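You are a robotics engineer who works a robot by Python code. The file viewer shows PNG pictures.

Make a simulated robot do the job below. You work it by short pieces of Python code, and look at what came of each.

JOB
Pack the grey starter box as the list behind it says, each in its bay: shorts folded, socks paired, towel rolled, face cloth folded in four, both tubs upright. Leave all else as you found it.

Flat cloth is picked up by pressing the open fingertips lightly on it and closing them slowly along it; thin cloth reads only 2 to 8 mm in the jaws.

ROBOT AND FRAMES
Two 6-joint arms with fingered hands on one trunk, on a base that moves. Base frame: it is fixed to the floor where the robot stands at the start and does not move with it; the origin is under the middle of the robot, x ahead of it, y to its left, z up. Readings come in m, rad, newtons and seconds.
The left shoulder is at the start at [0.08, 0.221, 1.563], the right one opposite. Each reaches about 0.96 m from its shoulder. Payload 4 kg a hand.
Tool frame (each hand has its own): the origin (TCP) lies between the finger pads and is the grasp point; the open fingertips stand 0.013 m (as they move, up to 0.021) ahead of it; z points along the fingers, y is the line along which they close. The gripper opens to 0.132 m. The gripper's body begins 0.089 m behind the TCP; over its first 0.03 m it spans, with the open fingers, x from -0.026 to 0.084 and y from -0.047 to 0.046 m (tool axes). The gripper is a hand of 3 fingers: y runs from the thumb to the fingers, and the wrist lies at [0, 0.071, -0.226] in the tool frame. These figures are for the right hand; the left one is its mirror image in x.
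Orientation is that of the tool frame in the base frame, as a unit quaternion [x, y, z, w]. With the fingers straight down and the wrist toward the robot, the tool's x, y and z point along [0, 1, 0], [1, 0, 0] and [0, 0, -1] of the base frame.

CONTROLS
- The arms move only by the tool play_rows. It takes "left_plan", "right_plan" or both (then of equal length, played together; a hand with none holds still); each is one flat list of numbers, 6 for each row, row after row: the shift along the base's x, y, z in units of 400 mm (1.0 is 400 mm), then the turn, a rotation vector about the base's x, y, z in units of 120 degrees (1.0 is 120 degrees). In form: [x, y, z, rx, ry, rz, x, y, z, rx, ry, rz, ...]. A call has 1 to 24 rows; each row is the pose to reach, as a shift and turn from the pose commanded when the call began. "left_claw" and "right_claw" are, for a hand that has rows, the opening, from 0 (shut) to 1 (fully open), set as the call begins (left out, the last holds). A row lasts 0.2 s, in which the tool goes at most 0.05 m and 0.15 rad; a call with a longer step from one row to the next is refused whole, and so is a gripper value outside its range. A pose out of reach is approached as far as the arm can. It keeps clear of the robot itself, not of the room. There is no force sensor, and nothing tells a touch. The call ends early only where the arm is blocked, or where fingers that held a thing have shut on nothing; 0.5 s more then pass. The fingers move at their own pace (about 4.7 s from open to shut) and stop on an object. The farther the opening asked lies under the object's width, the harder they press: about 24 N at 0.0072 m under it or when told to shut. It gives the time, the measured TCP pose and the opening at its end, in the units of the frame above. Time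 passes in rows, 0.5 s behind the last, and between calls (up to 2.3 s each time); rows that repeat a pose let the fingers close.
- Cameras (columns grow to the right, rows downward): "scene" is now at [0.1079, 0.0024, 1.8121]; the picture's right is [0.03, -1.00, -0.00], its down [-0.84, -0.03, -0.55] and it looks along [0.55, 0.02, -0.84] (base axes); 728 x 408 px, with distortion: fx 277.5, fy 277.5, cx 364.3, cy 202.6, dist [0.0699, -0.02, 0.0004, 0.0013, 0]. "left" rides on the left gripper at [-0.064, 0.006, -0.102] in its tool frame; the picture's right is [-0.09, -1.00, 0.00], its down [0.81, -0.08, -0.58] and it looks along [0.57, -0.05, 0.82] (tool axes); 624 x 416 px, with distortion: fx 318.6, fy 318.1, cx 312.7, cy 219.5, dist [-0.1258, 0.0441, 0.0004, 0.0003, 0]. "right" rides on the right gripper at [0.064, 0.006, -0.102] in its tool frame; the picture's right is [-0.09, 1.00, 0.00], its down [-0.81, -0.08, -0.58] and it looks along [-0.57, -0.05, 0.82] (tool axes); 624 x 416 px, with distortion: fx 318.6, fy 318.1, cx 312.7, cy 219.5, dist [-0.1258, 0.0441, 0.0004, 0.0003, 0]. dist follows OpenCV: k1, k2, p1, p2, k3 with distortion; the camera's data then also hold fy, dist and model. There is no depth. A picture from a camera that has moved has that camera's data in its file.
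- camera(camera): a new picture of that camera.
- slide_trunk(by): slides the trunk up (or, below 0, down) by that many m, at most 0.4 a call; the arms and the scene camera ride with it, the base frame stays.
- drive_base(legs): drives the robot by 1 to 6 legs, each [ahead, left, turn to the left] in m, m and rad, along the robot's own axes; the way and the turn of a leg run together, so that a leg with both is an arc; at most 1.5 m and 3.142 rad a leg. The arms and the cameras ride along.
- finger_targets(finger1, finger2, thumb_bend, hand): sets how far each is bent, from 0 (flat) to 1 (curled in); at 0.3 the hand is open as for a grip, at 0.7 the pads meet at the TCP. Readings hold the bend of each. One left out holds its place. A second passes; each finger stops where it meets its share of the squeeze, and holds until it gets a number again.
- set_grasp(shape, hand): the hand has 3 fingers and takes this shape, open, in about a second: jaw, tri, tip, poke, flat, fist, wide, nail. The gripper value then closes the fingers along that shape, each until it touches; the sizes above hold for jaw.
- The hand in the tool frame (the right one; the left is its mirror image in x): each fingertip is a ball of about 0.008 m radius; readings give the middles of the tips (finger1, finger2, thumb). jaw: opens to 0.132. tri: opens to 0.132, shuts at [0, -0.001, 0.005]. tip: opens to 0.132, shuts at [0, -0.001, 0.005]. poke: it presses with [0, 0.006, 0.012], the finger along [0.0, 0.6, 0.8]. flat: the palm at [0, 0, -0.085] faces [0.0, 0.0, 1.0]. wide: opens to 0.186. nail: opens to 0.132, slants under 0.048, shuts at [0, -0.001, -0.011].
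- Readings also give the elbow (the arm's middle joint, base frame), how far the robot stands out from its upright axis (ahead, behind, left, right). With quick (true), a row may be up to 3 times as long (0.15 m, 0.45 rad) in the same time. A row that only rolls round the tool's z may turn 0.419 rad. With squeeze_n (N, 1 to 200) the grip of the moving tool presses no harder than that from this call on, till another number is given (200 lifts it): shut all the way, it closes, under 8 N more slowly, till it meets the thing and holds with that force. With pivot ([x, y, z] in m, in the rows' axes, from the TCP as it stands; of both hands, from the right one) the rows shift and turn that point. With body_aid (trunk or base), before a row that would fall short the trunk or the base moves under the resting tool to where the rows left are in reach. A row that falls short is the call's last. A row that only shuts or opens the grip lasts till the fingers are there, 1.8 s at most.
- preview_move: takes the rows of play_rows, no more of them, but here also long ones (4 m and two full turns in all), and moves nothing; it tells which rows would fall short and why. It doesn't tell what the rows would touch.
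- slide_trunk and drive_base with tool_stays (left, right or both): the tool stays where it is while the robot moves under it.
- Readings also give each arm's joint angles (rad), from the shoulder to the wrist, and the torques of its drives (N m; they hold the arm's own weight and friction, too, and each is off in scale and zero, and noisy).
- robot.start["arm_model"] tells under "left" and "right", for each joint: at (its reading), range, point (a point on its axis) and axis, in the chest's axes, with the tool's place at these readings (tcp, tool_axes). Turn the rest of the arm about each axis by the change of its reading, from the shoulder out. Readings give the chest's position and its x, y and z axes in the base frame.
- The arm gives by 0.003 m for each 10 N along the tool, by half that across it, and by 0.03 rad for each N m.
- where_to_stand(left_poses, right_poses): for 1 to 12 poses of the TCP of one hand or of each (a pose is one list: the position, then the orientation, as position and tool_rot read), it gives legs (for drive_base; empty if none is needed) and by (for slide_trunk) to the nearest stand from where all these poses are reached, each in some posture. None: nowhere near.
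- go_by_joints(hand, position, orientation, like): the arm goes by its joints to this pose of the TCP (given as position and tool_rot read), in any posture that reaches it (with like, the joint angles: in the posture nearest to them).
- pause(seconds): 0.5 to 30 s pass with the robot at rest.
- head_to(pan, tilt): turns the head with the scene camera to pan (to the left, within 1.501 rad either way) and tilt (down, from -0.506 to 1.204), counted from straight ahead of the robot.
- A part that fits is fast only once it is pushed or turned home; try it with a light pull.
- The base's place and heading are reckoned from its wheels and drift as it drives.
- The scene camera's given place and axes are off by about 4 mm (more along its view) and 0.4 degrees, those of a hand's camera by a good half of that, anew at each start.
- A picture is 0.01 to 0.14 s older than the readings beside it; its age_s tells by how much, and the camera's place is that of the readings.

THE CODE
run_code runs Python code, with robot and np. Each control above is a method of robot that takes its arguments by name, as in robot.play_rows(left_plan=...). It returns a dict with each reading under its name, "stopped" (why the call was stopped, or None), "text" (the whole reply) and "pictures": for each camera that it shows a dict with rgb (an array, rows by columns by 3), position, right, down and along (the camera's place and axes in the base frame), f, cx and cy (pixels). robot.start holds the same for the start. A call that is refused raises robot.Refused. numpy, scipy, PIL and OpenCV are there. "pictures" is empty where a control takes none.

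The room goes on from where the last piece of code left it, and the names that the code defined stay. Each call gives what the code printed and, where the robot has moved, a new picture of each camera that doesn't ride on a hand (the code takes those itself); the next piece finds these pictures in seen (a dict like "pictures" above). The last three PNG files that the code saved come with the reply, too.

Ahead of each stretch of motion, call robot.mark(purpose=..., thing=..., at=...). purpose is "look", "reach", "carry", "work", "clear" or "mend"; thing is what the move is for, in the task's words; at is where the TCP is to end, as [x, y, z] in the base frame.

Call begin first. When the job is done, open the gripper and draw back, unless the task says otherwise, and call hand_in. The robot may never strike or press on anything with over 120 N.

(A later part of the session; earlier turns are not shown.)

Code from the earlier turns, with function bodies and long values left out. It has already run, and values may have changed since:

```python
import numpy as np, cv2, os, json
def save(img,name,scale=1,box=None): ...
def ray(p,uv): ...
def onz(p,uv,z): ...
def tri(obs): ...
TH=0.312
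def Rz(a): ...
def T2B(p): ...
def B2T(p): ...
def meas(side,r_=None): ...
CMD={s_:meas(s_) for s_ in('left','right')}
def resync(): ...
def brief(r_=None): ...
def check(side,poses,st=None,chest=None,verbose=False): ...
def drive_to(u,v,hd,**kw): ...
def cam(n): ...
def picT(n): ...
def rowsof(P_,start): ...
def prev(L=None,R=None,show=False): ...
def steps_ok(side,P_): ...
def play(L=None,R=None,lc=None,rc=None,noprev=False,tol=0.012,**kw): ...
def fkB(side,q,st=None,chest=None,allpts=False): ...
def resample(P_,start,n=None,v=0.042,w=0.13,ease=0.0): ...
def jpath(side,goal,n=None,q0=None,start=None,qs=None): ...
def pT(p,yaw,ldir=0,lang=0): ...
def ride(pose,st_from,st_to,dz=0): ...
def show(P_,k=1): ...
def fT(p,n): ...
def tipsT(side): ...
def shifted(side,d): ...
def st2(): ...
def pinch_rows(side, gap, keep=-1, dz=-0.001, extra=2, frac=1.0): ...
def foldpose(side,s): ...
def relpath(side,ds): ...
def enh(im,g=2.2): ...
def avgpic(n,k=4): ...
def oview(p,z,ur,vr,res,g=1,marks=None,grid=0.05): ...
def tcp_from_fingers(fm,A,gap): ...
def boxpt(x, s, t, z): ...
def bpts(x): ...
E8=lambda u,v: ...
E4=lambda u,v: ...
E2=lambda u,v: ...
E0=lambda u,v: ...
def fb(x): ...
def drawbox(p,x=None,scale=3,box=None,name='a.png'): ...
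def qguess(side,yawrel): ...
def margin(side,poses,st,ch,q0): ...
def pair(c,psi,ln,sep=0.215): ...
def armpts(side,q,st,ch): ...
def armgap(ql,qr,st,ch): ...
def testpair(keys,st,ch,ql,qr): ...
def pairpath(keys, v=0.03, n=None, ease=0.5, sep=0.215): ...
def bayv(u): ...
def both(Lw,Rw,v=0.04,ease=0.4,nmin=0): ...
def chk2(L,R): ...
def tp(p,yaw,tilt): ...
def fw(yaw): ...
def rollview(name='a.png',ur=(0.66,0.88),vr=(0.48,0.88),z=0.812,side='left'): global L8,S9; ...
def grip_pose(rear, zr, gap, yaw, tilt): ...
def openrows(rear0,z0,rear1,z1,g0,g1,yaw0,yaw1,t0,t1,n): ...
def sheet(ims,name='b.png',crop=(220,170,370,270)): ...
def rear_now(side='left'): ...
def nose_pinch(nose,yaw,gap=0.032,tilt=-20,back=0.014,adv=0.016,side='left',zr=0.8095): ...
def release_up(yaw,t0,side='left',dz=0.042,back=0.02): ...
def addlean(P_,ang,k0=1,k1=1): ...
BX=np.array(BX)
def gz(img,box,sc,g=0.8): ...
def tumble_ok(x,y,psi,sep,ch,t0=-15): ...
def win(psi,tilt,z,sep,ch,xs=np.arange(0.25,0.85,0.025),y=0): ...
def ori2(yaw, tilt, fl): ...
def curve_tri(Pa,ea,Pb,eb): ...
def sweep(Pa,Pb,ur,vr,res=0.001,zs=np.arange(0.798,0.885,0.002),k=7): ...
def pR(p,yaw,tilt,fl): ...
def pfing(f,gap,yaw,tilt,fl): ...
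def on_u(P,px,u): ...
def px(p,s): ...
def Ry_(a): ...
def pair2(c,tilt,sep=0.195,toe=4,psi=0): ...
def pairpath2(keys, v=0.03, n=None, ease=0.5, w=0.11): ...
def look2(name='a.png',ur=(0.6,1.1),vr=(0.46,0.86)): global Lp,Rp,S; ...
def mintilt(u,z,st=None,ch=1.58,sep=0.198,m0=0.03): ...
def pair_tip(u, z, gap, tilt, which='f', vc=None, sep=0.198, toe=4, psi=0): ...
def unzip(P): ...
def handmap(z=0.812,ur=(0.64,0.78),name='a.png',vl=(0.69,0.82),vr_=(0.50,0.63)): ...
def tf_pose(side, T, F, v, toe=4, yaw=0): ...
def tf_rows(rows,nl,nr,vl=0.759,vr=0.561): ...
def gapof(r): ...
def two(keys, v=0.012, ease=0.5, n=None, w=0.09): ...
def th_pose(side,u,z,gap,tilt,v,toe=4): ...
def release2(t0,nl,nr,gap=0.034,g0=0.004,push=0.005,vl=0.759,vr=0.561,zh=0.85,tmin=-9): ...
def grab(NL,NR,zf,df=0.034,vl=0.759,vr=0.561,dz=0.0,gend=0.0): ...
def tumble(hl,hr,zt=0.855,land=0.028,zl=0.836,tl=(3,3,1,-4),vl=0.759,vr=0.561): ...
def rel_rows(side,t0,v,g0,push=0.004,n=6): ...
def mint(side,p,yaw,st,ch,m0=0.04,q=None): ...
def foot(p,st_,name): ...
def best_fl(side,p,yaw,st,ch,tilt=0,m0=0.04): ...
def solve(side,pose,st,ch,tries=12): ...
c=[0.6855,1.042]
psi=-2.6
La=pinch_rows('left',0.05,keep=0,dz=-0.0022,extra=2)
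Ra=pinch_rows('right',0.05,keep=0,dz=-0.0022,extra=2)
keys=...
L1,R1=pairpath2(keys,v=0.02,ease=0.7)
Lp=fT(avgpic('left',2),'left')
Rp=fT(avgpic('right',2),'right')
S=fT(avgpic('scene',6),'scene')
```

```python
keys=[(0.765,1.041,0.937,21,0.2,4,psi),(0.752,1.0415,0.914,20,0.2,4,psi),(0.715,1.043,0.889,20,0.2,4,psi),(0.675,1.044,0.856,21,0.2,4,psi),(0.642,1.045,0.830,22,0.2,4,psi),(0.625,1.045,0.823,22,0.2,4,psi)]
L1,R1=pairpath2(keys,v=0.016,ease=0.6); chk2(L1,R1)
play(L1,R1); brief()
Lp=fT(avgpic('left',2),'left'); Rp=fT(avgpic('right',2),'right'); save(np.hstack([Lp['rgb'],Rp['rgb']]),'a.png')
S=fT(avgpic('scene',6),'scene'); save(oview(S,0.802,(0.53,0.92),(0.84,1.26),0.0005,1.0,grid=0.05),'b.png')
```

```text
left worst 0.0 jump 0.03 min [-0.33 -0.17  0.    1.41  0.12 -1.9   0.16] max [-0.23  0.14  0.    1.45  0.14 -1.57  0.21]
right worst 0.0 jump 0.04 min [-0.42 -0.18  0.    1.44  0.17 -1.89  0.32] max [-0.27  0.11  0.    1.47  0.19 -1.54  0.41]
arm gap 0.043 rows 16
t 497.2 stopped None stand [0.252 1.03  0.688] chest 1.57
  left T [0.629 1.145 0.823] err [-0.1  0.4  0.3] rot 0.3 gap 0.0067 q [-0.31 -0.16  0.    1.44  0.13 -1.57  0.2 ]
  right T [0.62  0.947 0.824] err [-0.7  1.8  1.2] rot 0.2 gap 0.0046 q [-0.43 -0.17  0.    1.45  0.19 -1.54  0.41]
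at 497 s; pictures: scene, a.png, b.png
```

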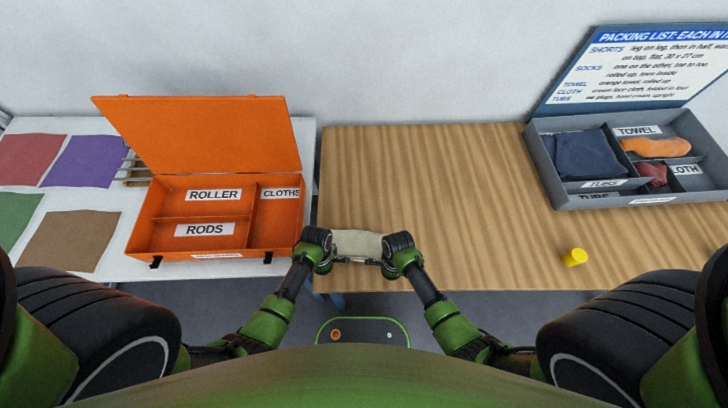

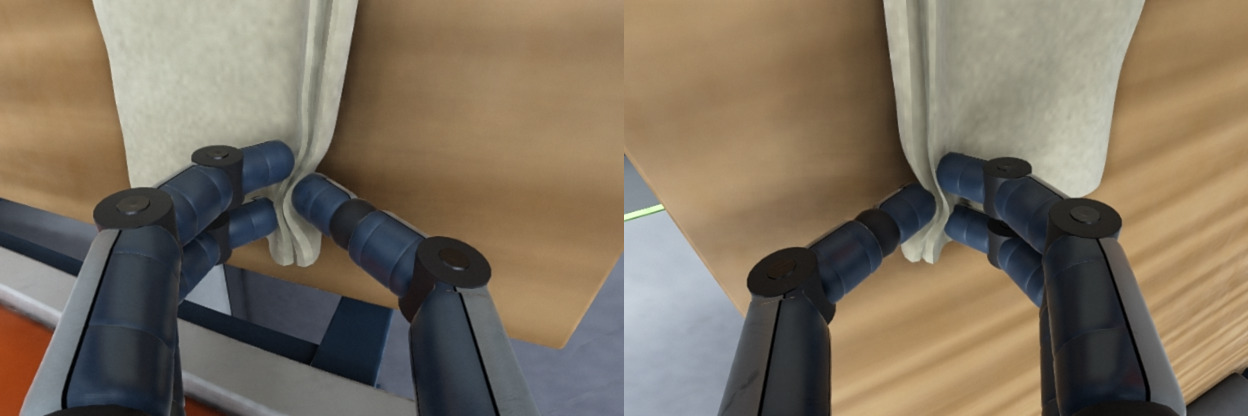

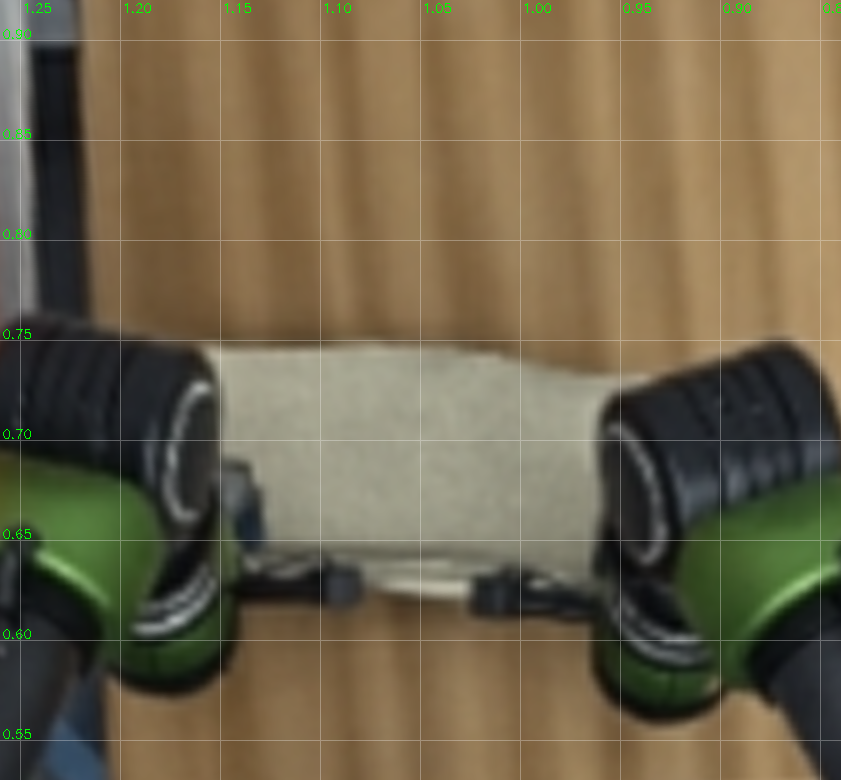

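```python
kk=[(0.625-0.0026*i,1.045,0.823+dz,22,0.2,4,psi) for i,dz in((1,0.0005),(2,0.001),(3,0.002),(4,0.004),(5,0.008),(6,0.016))]
P_=[pair2(k[:3],k[3],k[4],k[5],k[6]) for k in kk]; L2,R2=unzip(P_)
Lw=[tp([0.605,1.155,0.885],-2,22),tp([0.60,1.25,0.98],0,28),tp([0.60,1.31,1.02],0,32)]
Rw=[tp([0.607,0.946,0.885],5,20),pR([0.64,0.975,0.905],45,10,8),pR([0.678,1.045,0.885],87.5,0,2)]
n=max(len(resample(Lw,L2[-1],v=0.03,w=0.125,ease=0.5)),len(resample(Rw,R2[-1],v=0.03,w=0.105,ease=0.5)))
L3=resample(Lw,L2[-1],n=n-5,v=0.03,w=0.125,ease=0.5); L3+=[L3[-1]]*(n-len(L3)); R3=resample(Rw,R2[-1],n=n,v=0.03,w=0.105,ease=0.5)
chk2(L2+L3,R2+R3); print(steps_ok('right',R2+R3),steps_ok('left',L2+L3))
```

```text
left worst 0.0 jump 0.07 min [-0.37 -0.45  0.    1.45 -0.04 -1.92 -0.29] max [ 0.26 -0.18  0.    2.23  0.14 -1.57  0.32]
   right 16 [0.642 0.979 0.904] [-0.61 -0.03  0.    1.53 -0.24 -2.   -0.22] 0.0026
right worst 0.0026 jump 0.09 min [-0.73 -0.23  0.    1.14 -0.51 -2.   -0.8 ] max [-0.42  0.24  0.    1.69  0.2  -1.54  0.44]
arm gap 0.042 rows 26
(np.float64(0.017183978070451945), 0.10476492957910612) (np.float64(0.02178381151912989), 0.023479036189411627)
at 497 s; pictures: none, as the robot has not moved
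```

```python
Rw=[tp([0.607,0.946,0.88],5,21),pR([0.64,0.975,0.893],45,14,13),pR([0.678,1.045,0.882],87.5,0,4)]
n=max(len(resample(Lw,L2[-1],v=0.03,w=0.125,ease=0.5)),len(resample(Rw,R2[-1],v=0.03,w=0.115,ease=0.5)))
L3=resample(Lw,L2[-1],n=n-5,v=0.03,w=0.125,ease=0.5); L3+=[L3[-1]]*(n-len(L3)); R3=resample(Rw,R2[-1],n=n,v=0.03,w=0.115,ease=0.5)
chk2(L2+L3,R2+R3); q=check('right',R2+R3); assert q[:,5].min()>-1.985
robot.mark(purpose="reach",thing="cream face cloth: middle of the doubled strip",at=[float(x) for x in T2B([0.678,1.045,0.818])])
play(L2+L3,R2+R3,0.05/0.132,0.042/0.132); brief()
Rp=fT(avgpic('right',3),'right'); save(gz(Rp['rgb'],(0,0,624,416),2),'a.png')
S=fT(avgpic('scene',6),'scene'); save(oview(S,0.805,(0.55,0.82),(0.86,1.22),0.0004,1.0,grid=0.02),'b.png'); save(oview(Rp,0.805,(0.55,0.82),(0.86,1.22),0.0004,1.0,grid=0.02),'c.png')
```

```text
left worst 0.0 jump 0.08 min [-0.37 -0.45  0.    1.45 -0.04 -1.92 -0.29] max [ 0.26 -0.18  0.    2.23  0.14 -1.57  0.32]
right worst 0.0 jump 0.1 min [-0.74 -0.23  0.    1.15 -0.53 -1.92 -0.77] max [-0.42  0.22  0.    1.67  0.2  -1.54  0.44]
arm gap 0.041 rows 25
right worst 0.0 jump 0.1 min [-0.74 -0.23  0.    1.15 -0.53 -1.92 -0.77] max [-0.42  0.22  0.    1.67  0.2  -1.54  0.44]
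t 504.3 stopped None stand [0.252 1.03  0.688] chest 1.57
  left T [0.6   1.311 1.02 ] err [0.2 1.  0.2] rot 0.3 gap 0.05 q [ 0.27 -0.44  0.    2.22 -0.04 -1.92 -0.29]
  right T [0.677 1.047 0.882] err [-0.9  1.7  0.5] rot 0.4 gap 0.0428 q [-0.74  0.23  0.    1.14 -0.53 -1.83 -0.77]
at 504 s; pictures: scene, a.png, b.png, c.png
```

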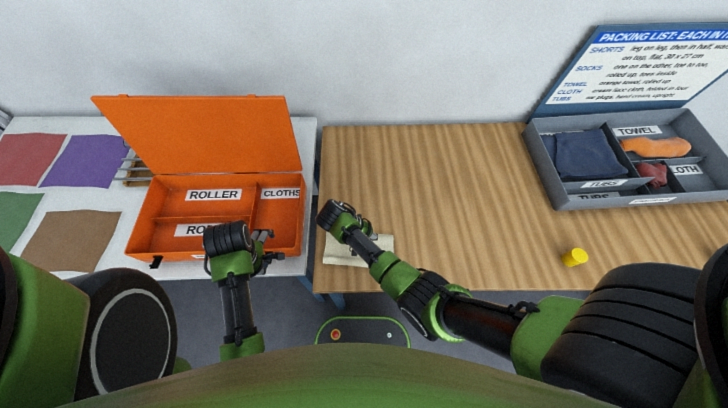

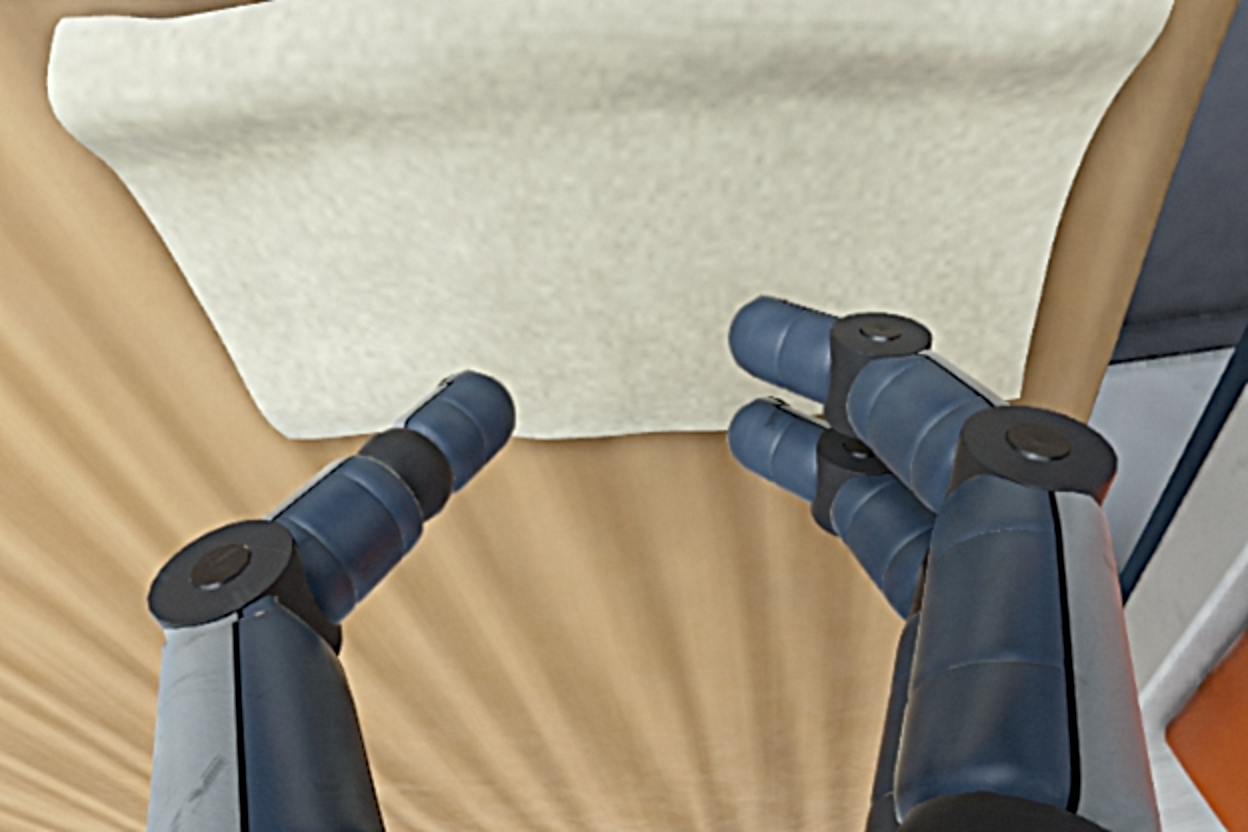

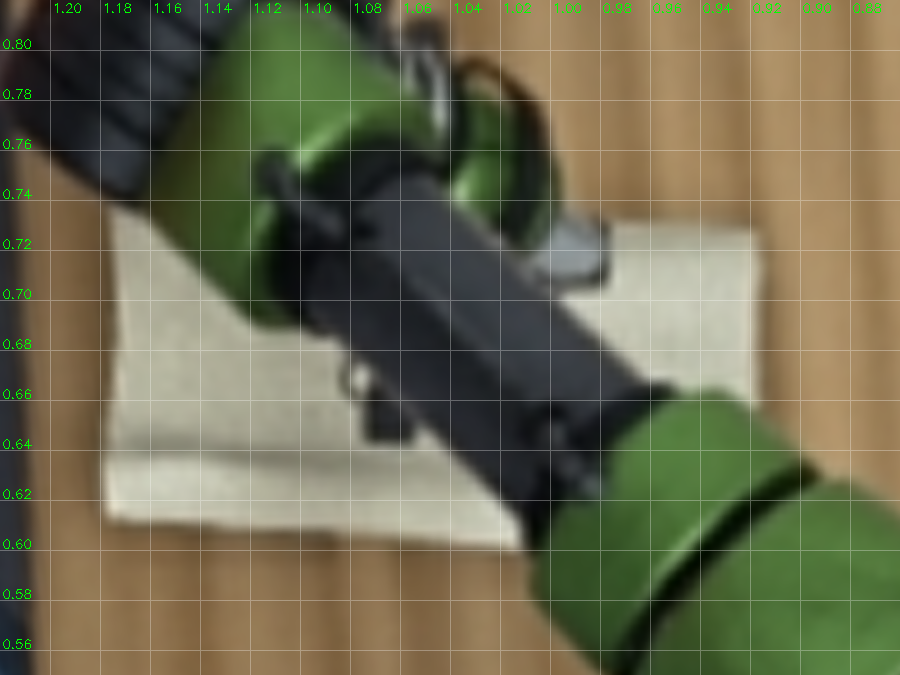

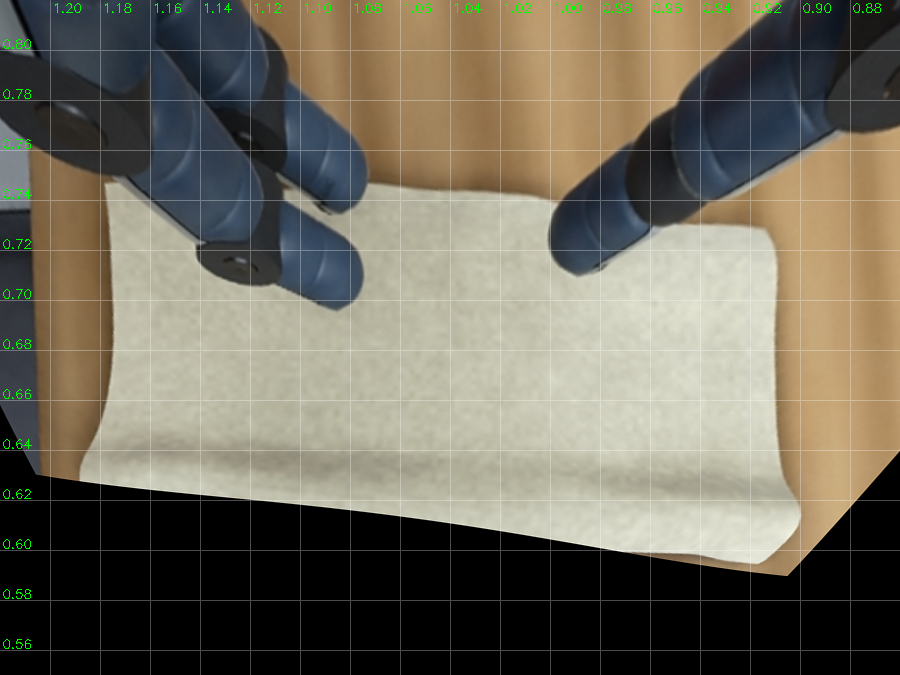

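```python
G=pR([0.671,1.038,0.8165],88,0,0)
R1=resample([pR([0.672,1.039,0.84],88,0,1),G],CMD['right'],v=0.016,w=0.09,ease=0.7)
R1+=[pR([0.671,1.038,0.8145],88,0,0)]
check('right',R1); play(None,R1); brief(); print(tipsT('right'))
Rp=fT(avgpic('right',2),'right'); save(gz(Rp['rgb'],(0,0,624,416),2),'b.png')
play(None,[R1[-1]]*9,None,0); brief(); print(tipsT('right'))
Rp=fT(avgpic('right',3),'right'); save(gz(Rp['rgb'],(0,0,624,416),2),'a.png')
S=fT(avgpic('scene',6),'scene'); save(oview(S,0.805,(0.55,0.82),(0.86,1.22),0.0004,1.0,grid=0.02),'c.png')
```

```text
right worst 0.0 jump 0.08 min [-0.74  0.23  0.    0.77 -0.52 -1.82 -0.76] max [-0.72  0.34  0.    1.12 -0.48 -1.63 -0.7 ]
t 506.0 stopped None stand [0.252 1.03  0.688] chest 1.5702
  left T [0.599 1.311 1.02 ] err [-0.8  0.8  0.3] rot 0.3 gap 0.05 q [ 0.27 -0.44  0.    2.22 -0.04 -1.92 -0.29]
  right T [0.671 1.04  0.819] err [-0.3  1.9  4.2] rot 0.5 gap 0.0433 q [-0.72  0.34  0.    0.77 -0.48 -1.62 -0.7 ]
[array([0.659, 1.069, 0.813]), array([0.683, 1.069, 0.814]), array([0.669, 1.009, 0.815])]
t 510.4 stopped None stand [0.252 1.03  0.688] chest 1.5701
  left T [0.6   1.311 1.02 ] err [-0.5  0.7 -0.1] rot 0.3 gap 0.05 q [ 0.27 -0.44  0.    2.22 -0.04 -1.92 -0.29]
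  right T [0.672 1.041 0.818] err [0.6 2.6 3.9] rot 0.6 gap 0.0107 q [-0.72  0.34  0.    0.77 -0.48 -1.62 -0.7 ]
[array([0.66 , 1.048, 0.814]), array([0.684, 1.048, 0.814]), array([0.672, 1.028, 0.816])]
at 510 s; pictures: scene, b.png, a.png, c.png
```

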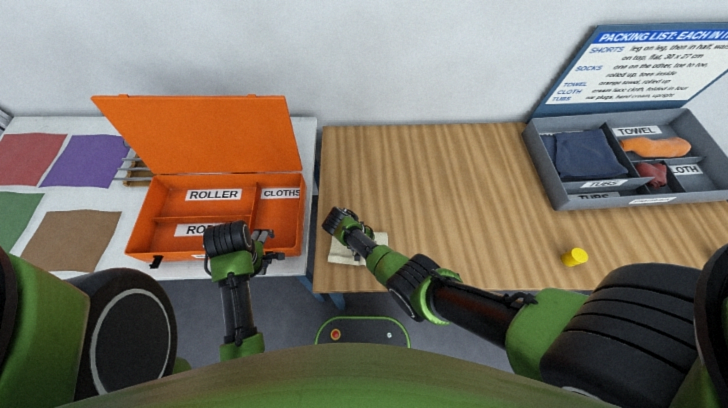

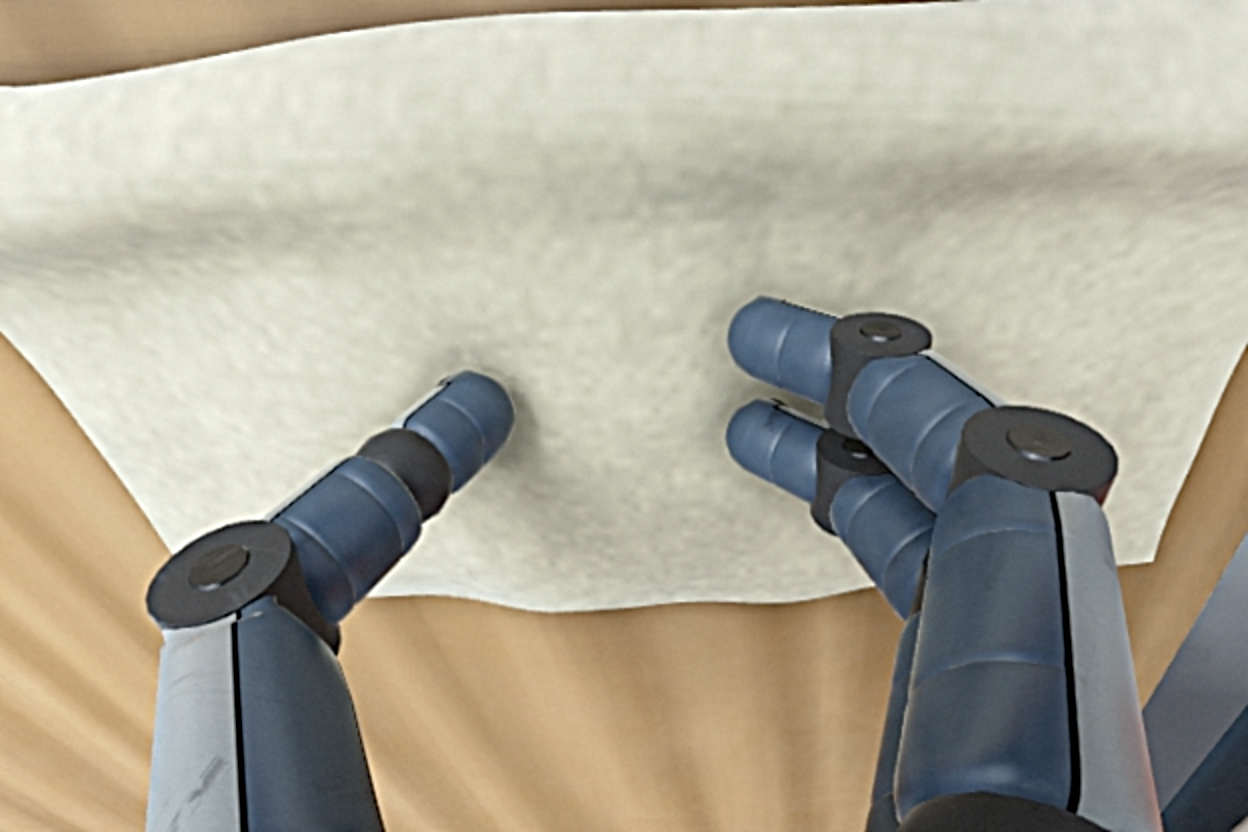

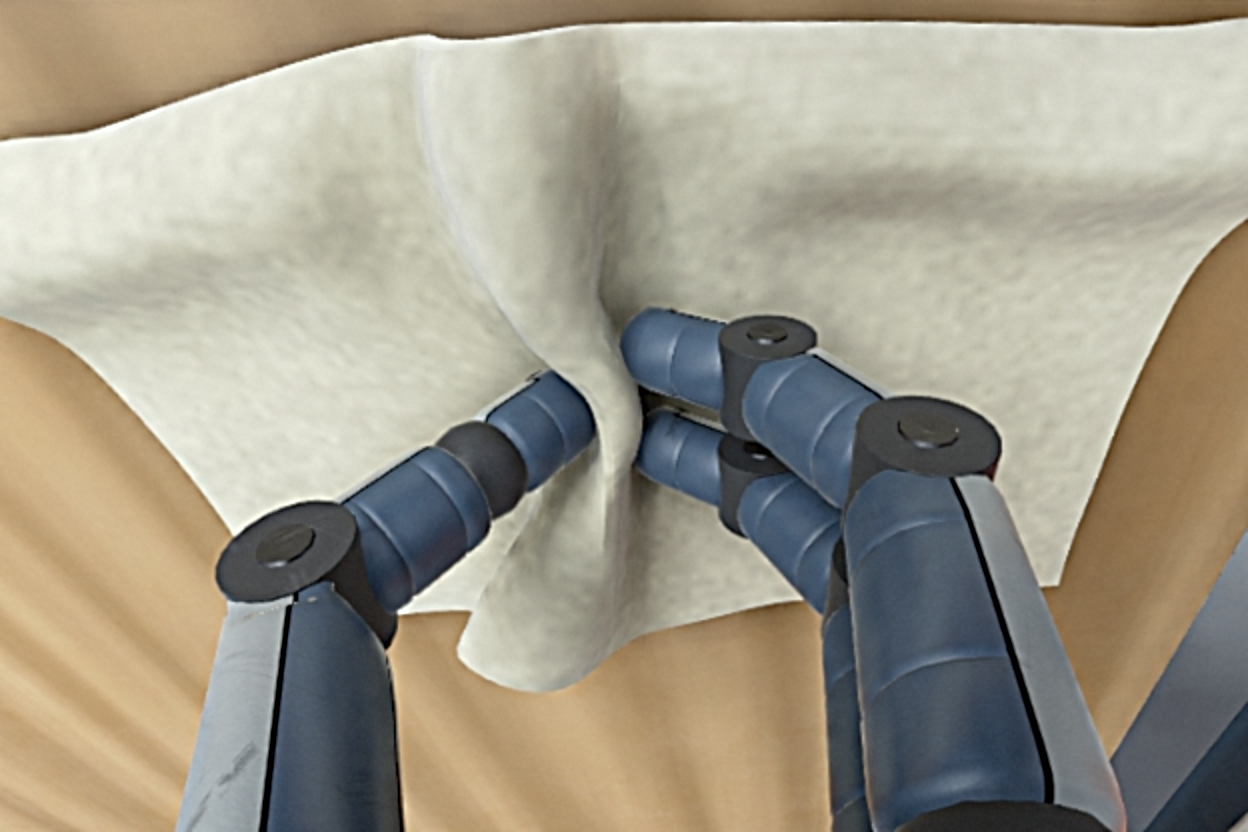

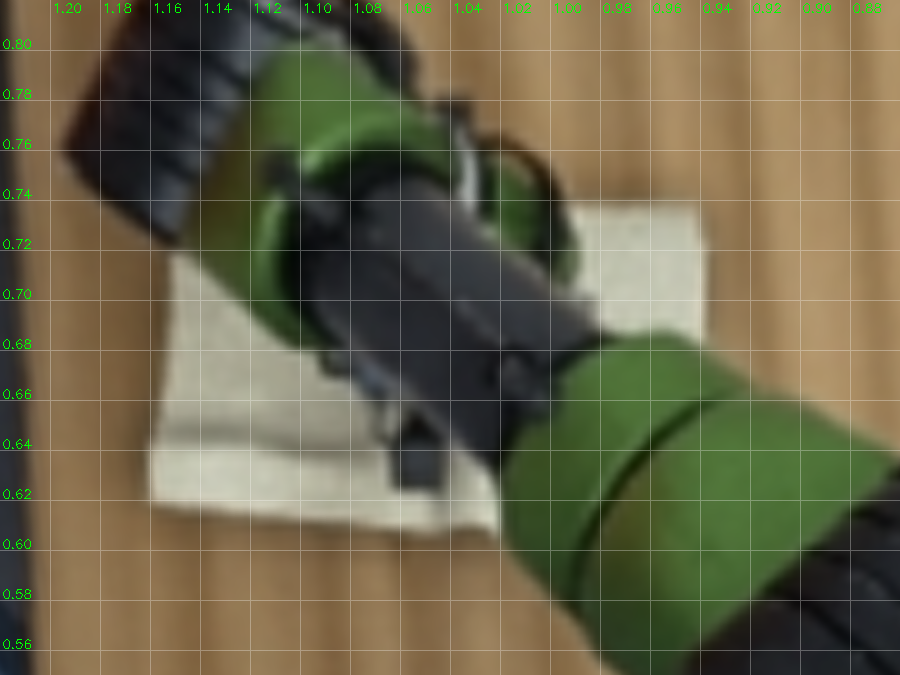

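```python
def mg(side,p,yaw,tilt,fl,st,ch): 
    b=solve(side,pR(p,yaw,tilt,fl),st,ch,4); return float(round(b[0],2)) if b else None
for su in (0.38,0.41,0.44):
  for ch in (1.57,1.53,1.5):
    st_=(su,0.03,0)
    print(su,ch,'cloth',[mg('right',p,94,0,fl,st_,ch) for p,fl in(([0.99,-0.32,1.05],20),([0.99,-0.33,0.93],5),([0.982,-0.215,0.84],0),([0.982,-0.215,0.84],8))],
      'blue',[mg('right',p,y,0,0,st_,ch) for y in (94,-86) for p in([0.665,-0.213,0.85],[0.665,-0.213,0.96],[0.91,0.04,0.96],[0.91,0.04,0.85])],
      'yel',[mg('left',p,y,0,0,st_,ch) for y in (94,-86) for p in([0.665,0.295,0.85],[0.665,0.295,0.96],[0.9,0.19,0.96],[0.9,0.19,0.85])])
```

```text
0.38 1.57 cloth [0.54, 0.31, 0.01, 0.16] blue [0.54, 0.31, 0.15, -0.04, 0.34, 0.09, 0.41, 0.21] yel [0.36, 0.11, 0.41, 0.31, 0.52, 0.29, 0.17, 0.25]
0.38 1.53 cloth [0.53, 0.37, 0.19, 0.26] blue [0.46, 0.22, 0.05, 0.16, 0.25, -0.01, 0.46, 0.3] yel [0.26, 0.02, 0.32, 0.38, 0.44, 0.2, 0.08, 0.33]
0.38 1.5 cloth [0.46, 0.41, 0.26, 0.32] blue [0.39, 0.15, -0.05, 0.23, 0.18, -0.11, 0.43, 0.35] yel [0.2, -0.08, 0.26, 0.43, 0.37, 0.13, 0.01, 0.27]
0.41 1.57 cloth [0.58, 0.37, 0.16, 0.24] blue [0.54, 0.31, 0.1, 0.11, 0.32, 0.07, 0.45, 0.27] yel [0.33, 0.08, 0.4, 0.36, 0.53, 0.3, 0.14, 0.31]
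0.41 1.53 cloth [0.51, 0.42, 0.27, 0.32] blue [0.45, 0.22, 0.0, 0.23, 0.23, -0.03, 0.49, 0.35] yel [0.24, -0.02, 0.31, 0.42, 0.45, 0.21, 0.05, 0.31]
0.41 1.5 cloth [0.44, 0.46, 0.32, 0.37] blue [0.39, 0.15, -0.16, 0.21, 0.16, -0.13, 0.42, 0.4] yel [0.17, -0.12, 0.24, 0.47, 0.38, 0.15, -0.04, 0.23]
0.44 1.57 cloth [0.6, 0.42, 0.24, 0.3] blue [0.53, 0.3, 0.05, 0.19, 0.3, 0.05, 0.49, 0.32] yel [0.3, 0.05, 0.39, 0.4, 0.54, 0.31, 0.11, 0.36]
0.44 1.53 cloth [0.5, 0.47, 0.32, 0.37] blue [0.45, 0.22, -0.11, 0.24, 0.21, -0.05, 0.49, 0.39] yel [0.21, -0.06, 0.3, 0.46, 0.46, 0.23, 0.02, 0.28]
0.44 1.5 cloth [0.43, 0.5, 0.37, 0.42] blue [0.39, 0.15, -0.26, 0.15, 0.14, -0.14, 0.42, 0.44] yel [0.14, -0.15, 0.23, 0.48, 0.4, 0.16, -0.09, 0.21]
at 510 s; pictures: none, as the robot has not moved
```

```python
R1=resample([pR([0.673,1.038,0.86],88,0,0),pR([0.69,1.033,0.92],89,0,1),pR([0.72,1.0,0.975],90,0,2)],CMD['right'],v=0.02,w=0.09,ease=0.7)
q=check('right',R1); assert q[:,5].min()>-1.985
robot.mark(purpose="work",thing="cream face cloth: second fold",at=[float(x) for x in R1[-1][0]])
play(None,R1); brief()
Rp=fT(avgpic('right',3),'right'); save(gz(Rp['rgb'],(0,0,624,416),2),'a.png')
S=fT(avgpic('scene',6),'scene'); save(gz(S['rgb'],(305,165,435,290),7),'b.png')
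```

```text
right worst 0.0 jump 0.08 min [-0.72  0.2   0.    0.81 -0.63 -2.   -1.12] max [-0.6   0.32  0.    1.46 -0.48 -1.65 -0.72]
Traceback (most recent call last):
  File "code229", line 2, in <module>
    q=check('right',R1); assert q[:,5].min()>-1.985
                                ^^^^^^^^^^^^^^^^^^^
AssertionError
at 510 s; pictures: none, as the robot has not moved
```

```python
R1=resample([pR([0.675,1.036,0.86],88,0,0),pR([0.70,1.015,0.925],90,0,3),pR([0.745,0.95,0.975],92,0,5)],CMD['right'],v=0.02,w=0.09,ease=0.7)
q=check('right',R1); assert q[:,5].min()>-1.985
robot.mark(purpose="work",thing="cream face cloth: second fold",at=[float(x) for x in R1[-1][0]])
play(None,R1); brief()
Rp=fT(avgpic('right',3),'right'); save(gz(Rp['rgb'],(0,0,624,416),2),'a.png')
S=fT(avgpic('scene',6),'scene'); save(gz(S['rgb'],(325,155,455,280),7),'b.png')
```

```text
right worst 0.0 jump 0.08 min [-0.72  0.15  0.    0.81 -0.69 -1.9  -1.22] max [-0.49  0.32  0.    1.52 -0.48 -1.65 -0.72]
t 513.8 stopped None stand [0.252 1.03  0.688] chest 1.57
  left T [0.6  1.31 1.02] err [-0.2  0.2 -0.2] rot 0.3 gap 0.05 q [ 0.27 -0.44  0.    2.22 -0.04 -1.92 -0.29]
  right T [0.744 0.951 0.975] err [-0.7  1.1  0. ] rot 0.4 gap 0.0097 q [-0.5   0.16  0.    1.5  -0.69 -1.88 -1.21]
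at 516 s; pictures: scene, a.png, b.png
```

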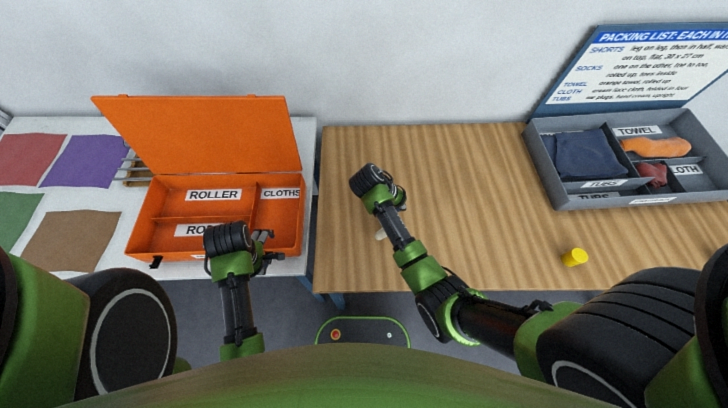

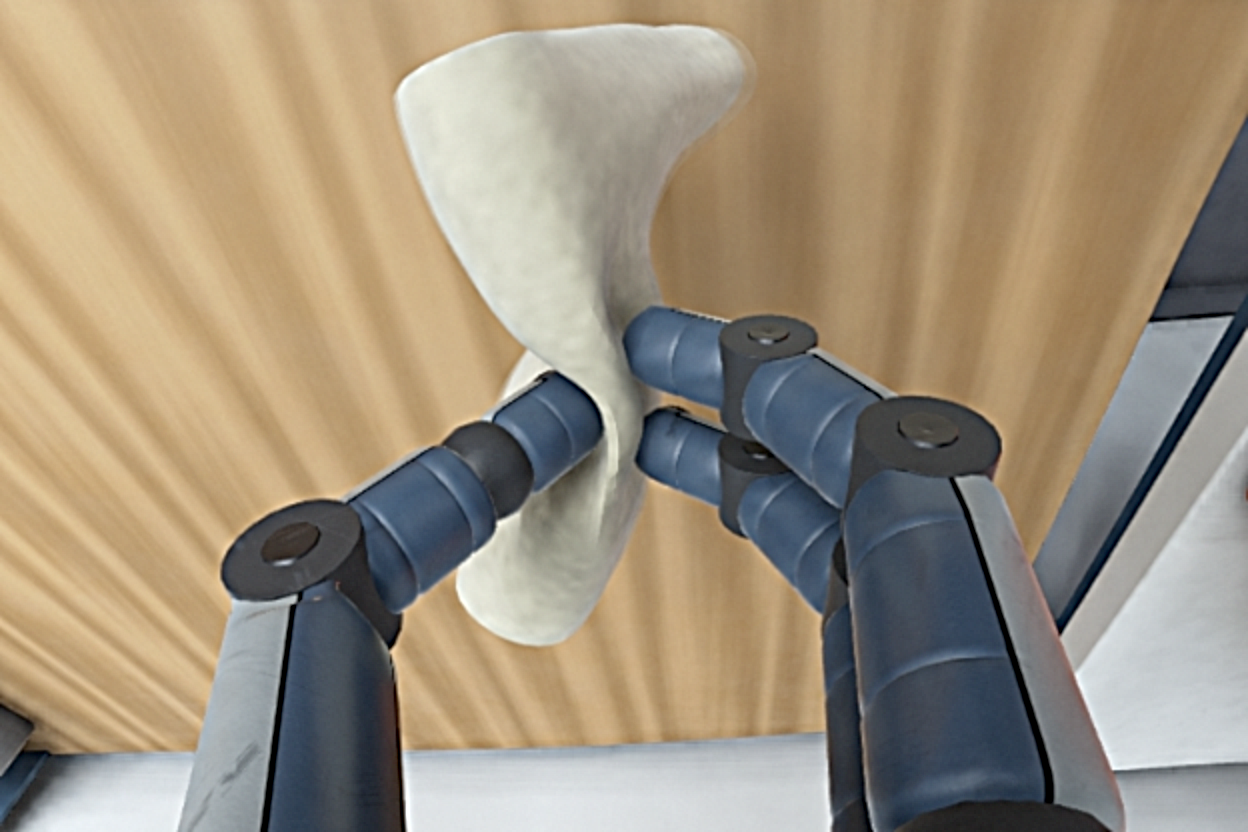

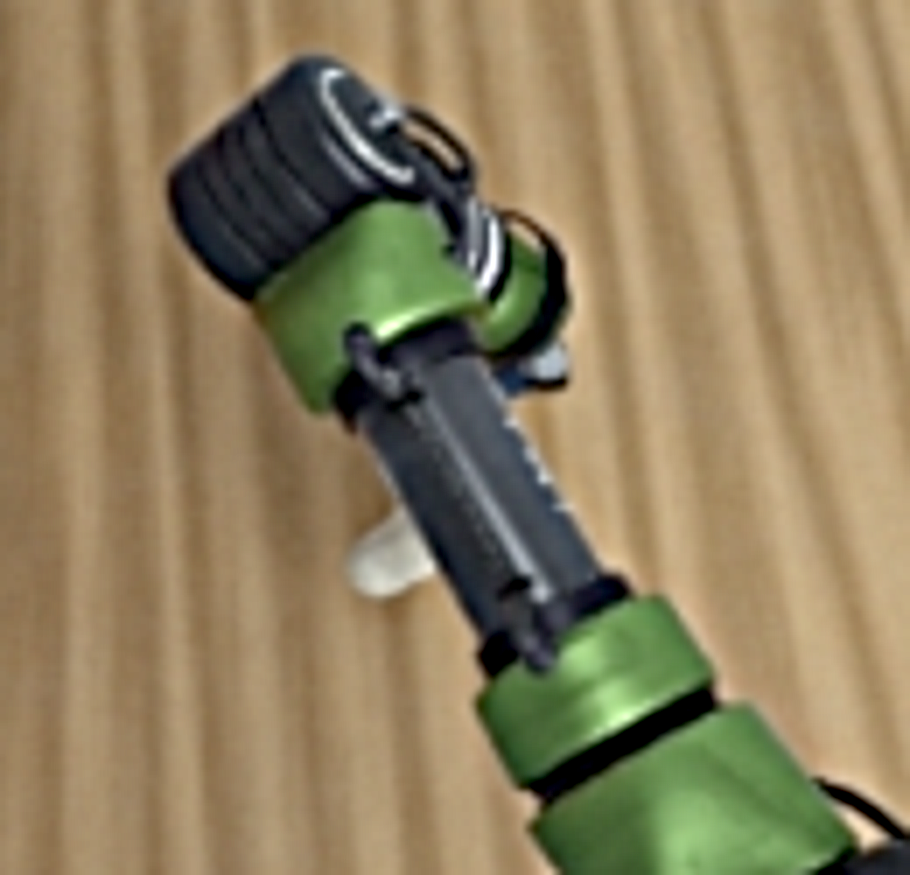

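```python
print(tri([(S,np.array([325+372/7-0.5,155+575/7-0.5])),(Rp,np.array([722/2,62/2]))]))
p_,A=meas('right'); AT=Rz(-TH)@A; pT_=B2T(p_)
def ontool(P,uv,x):
    o=AT.T@(np.array(P['position'])-pT_); d=AT.T@ray(P,np.array(uv))[0]; return np.round(o+d*(x-o[0])/d[0],4)
for nm,uv,x in(('f j1',(765/2,335/2),0.021),('f j2',(928/2,428/2),0.023),('th j1',(480/2,440/2),0.009),('th j2',(290/2,543/2),0.011)): print(nm,ontool(Rp,uv,x))
st_=(0.42,0.03,0)
for p,t,fl in(([0.99,-0.40,1.05],0,4),([0.99,-0.40,0.945],0,0),([0.988,-0.345,0.935],-8,0),([0.985,-0.27,0.885],-8,0),([0.982,-0.228,0.842],0,0),([0.982,-0.228,0.842],-8,0)): print(p,mg('right',p,94,t,fl,st_,1.57))
```

```text
(array([0.7  , 0.98 , 0.859]), [array([-0.6, -0.5]), array([-3.6, -3.1])])
f j1 [ 0.021  0.023 -0.015]
f j2 [ 0.023  0.036 -0.046]
th j1 [ 0.009 -0.024 -0.021]
th j2 [ 0.011 -0.045 -0.045]
[0.99, -0.4, 1.05] 0.49
[0.99, -0.4, 0.945] 0.35
[0.988, -0.345, 0.935] 0.35
[0.985, -0.27, 0.885] 0.27
[0.982, -0.228, 0.842] 0.2
[0.982, -0.228, 0.842] 0.16
at 516 s; pictures: none, as the robot has not moved
```

```python
R1=resample([pR([0.79,0.80,1.03],93,0,5),pR([0.822,0.61,1.05],94.5,0,4)],CMD['right'],v=0.035,w=0.09,ease=0.9)
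q=check('right',R1); assert q[:,5].min()>-1.985; print(len(R1))
robot.mark(purpose="carry",thing="folded face cloth to the CLOTH bay",at=[float(x) for x in T2B([0.982,-0.228,0.842])])
play(None,R1)
r=drive_to(0.42,0.04,0); print(r['stopped']); cam('right'); resync(); brief()
Rp=fT(avgpic('right',3),'right'); S=fT(avgpic('scene',6),'scene')
drawbox(Rp,scale=2,name='a.png'); drawbox(S,scale=4,box=(270,110,570,300),name='b.png')
```

```text
right worst 0.0 jump 0.08 min [-0.48  0.12  0.    1.53 -0.72 -1.88 -1.97] max [ 0.29  0.28  0.    1.69 -0.63 -1.51 -1.23]
16
None
t 525.3 stopped None stand [0.412 0.037 0.229] chest 1.57
  left T [0.761 0.318 1.02 ] err [0. 0. 0.] rot 0.0 gap 0.05 q [ 0.27 -0.44  0.    2.22 -0.04 -1.92 -0.29]
  right T [ 0.977 -0.383  1.051] err [0. 0. 0.] rot 0.0 gap 0.0095 q [ 0.28  0.28  0.    1.57 -0.63 -1.52 -1.96]
at 526 s; pictures: scene, a.png, b.png
```

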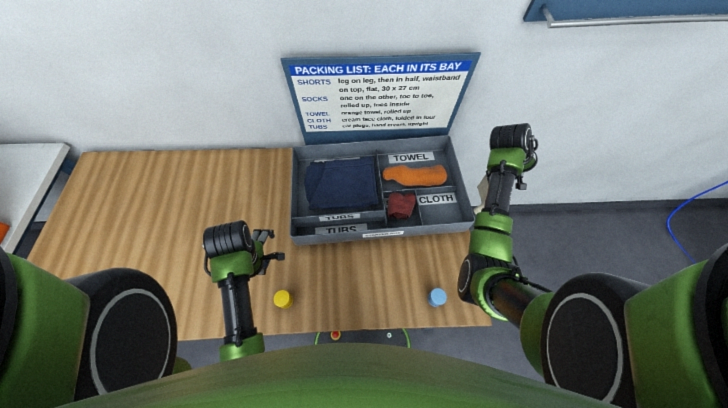

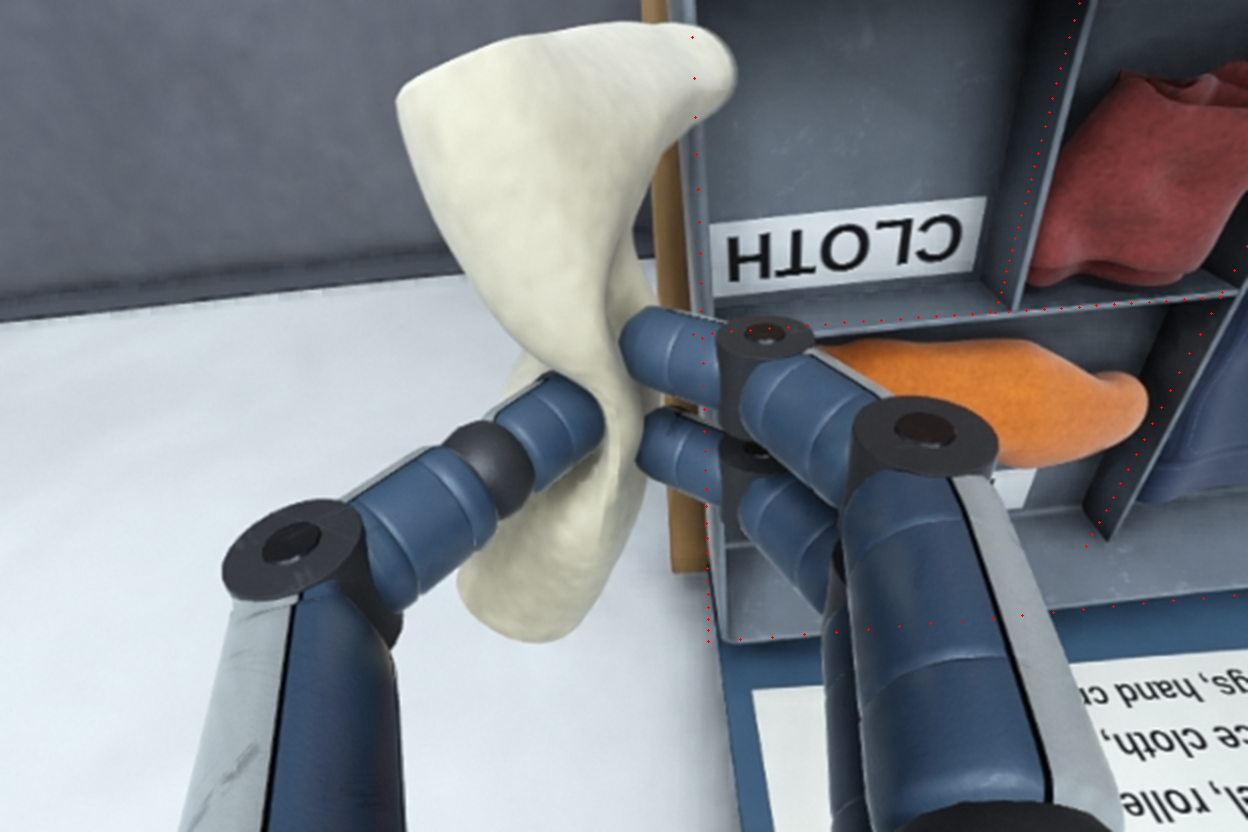

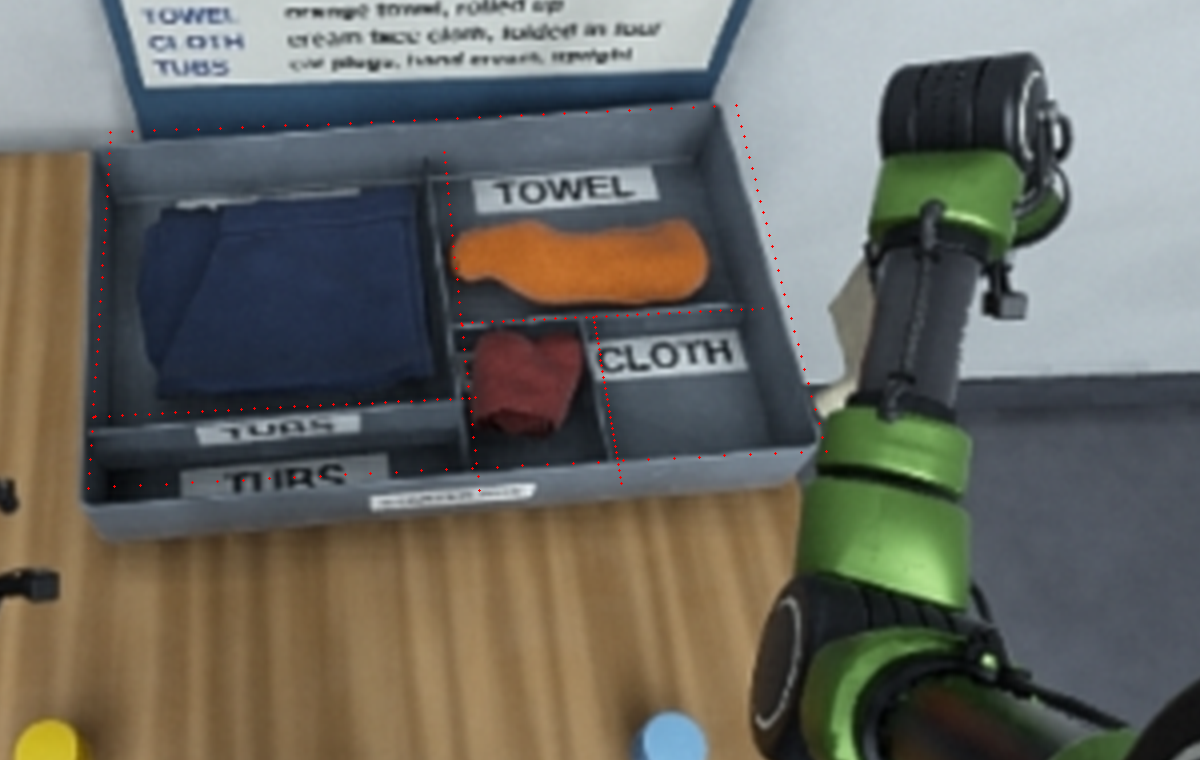

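```python
def st_of(X,x=None):
    x=BX if x is None else x; d=X[:2]-x[:2]; return np.round([d[0]*np.sin(x[2])-d[1]*np.cos(x[2]),d[0]*np.cos(x[2])+d[1]*np.sin(x[2])],4)
for nm,uv,z in(('right rim',(698,140),0.8985),('right rim',(708,285),0.8985),('right rim',(719,600),0.8985),('left div',(1083,30),0.843),('left div',(1019,295),0.843),('back div',(900,328),0.843),('back div',(1200,298),0.843),('back rim',(780,640),0.8985),('back rim',(1200,597),0.8985),('shorts div',(1225,330),0.843),('shorts div',(1113,530),0.843)):
    print(nm,st_of(onz(Rp,np.array(uv)/2-0.5,z)))
save(gz(S['rgb'],(280,125,490,255),6),'a.png')
```

```text
right rim [0.648 0.062]
right rim [0.646 0.122]
right rim [0.642 0.343]
left div [0.474 0.041]
left div [0.469 0.168]
back div [0.533 0.184]
back div [0.359 0.178]
back rim [0.599 0.395]
back rim [0.294 0.389]
shorts div [0.333 0.201]
shorts div [0.332 0.374]
at 526 s; pictures: a.png
```

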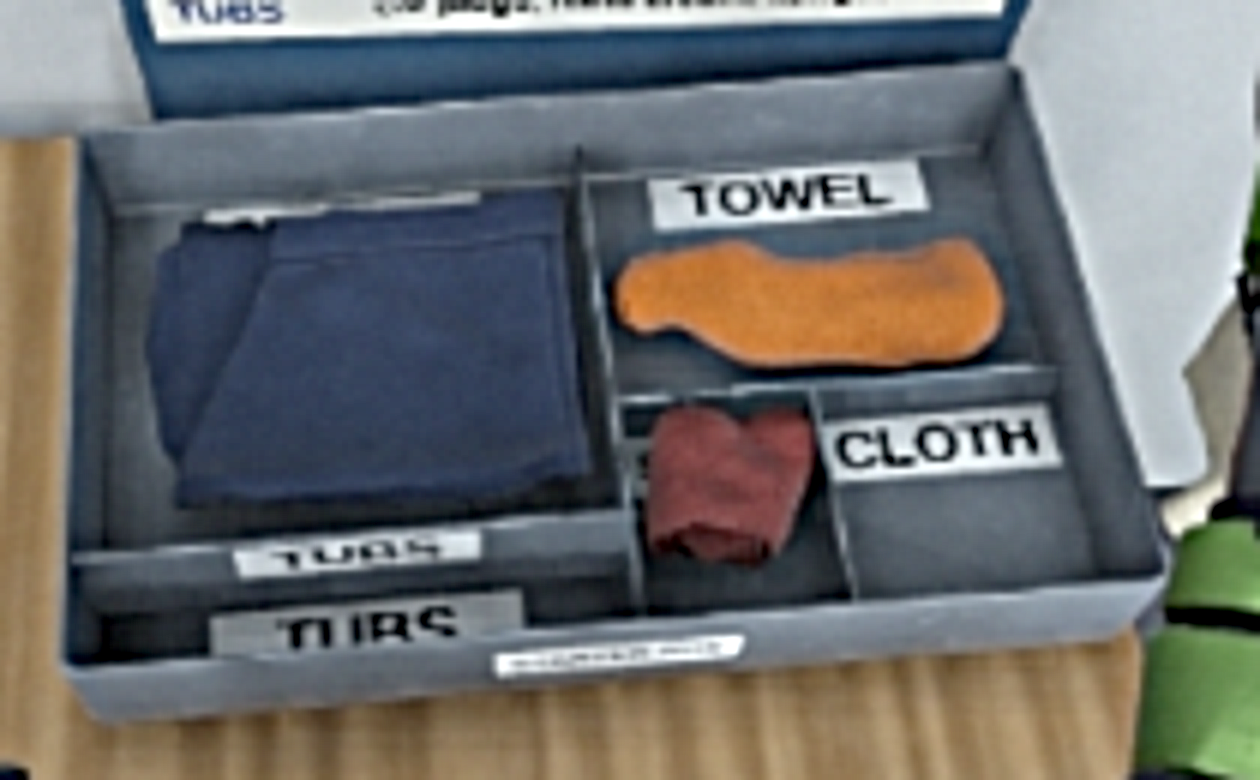

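```python
from scipy.optimize import least_squares
obs=[]
for uv,z,ax,val in(((698,140),0.8985,0,0.647),((708,285),0.8985,0,0.647),((719,600),0.8985,0,0.647),((1083,30),0.843,0,0.4795),((1019,295),0.843,0,0.4795),((900,328),0.843,1,0.178),((1200,298),0.843,1,0.178),((780,640),0.8985,1,0.391),((1200,597),0.8985,1,0.391),((1225,330),0.843,0,0.345),((1113,530),0.843,0,0.345)):
    obs.append((onz(Rp,np.array(uv)/2-0.5,z),ax,val))
for uv,z,ax,val in(((76,200),0.8985,0,0.002),((63,620),0.8985,0,0.002),((130,667),0.8985,1,0.002),((1100,584),0.8985,1,0.002),((200,121),0.8985,1,0.389),((950,66),0.8985,1,0.389),((1035,125),0.8985,0,0.647),((1155,520),0.8985,0,0.647),((130,550),0.888,1,0.073),((580,512),0.888,1,0.073),((820,420),0.843,0,0.4795),((852,585),0.843,0,0.4795),((1000,369),0.843,1,0.178)):
    obs.append((onz(S,np.array([280+uv[0]/6-0.5,125+uv[1]/6-0.5]),z),ax,val))
def res(x):
    out=[]
    for X,ax,val in obs:
        d=X[:2]-x[:2]; out.append([d[0]*np.sin(x[2])-d[1]*np.cos(x[2]),d[0]*np.cos(x[2])+d[1]*np.sin(x[2])][ax]-val)
    return np.array(out)
f=least_squares(res,BX[:3]); print(f.x,np.degrees(f.x[2]),np.round(f.fun*1000))
BX[:3]=f.x
drawbox(Rp,scale=2,name='a.png'); drawbox(S,scale=6,box=(280,125,490,255),name='b.png')
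```

```text
[0.844 0.288 0.101] 5.7759750338082 [ 6.  5.  9. -1. -3.  2.  1. -2.  2. -3.  2. -5. -5. -7. -4. -0.  2. -0.  2.  2.  3. -3. -4.  1.]
at 526 s; pictures: a.png, b.png
```

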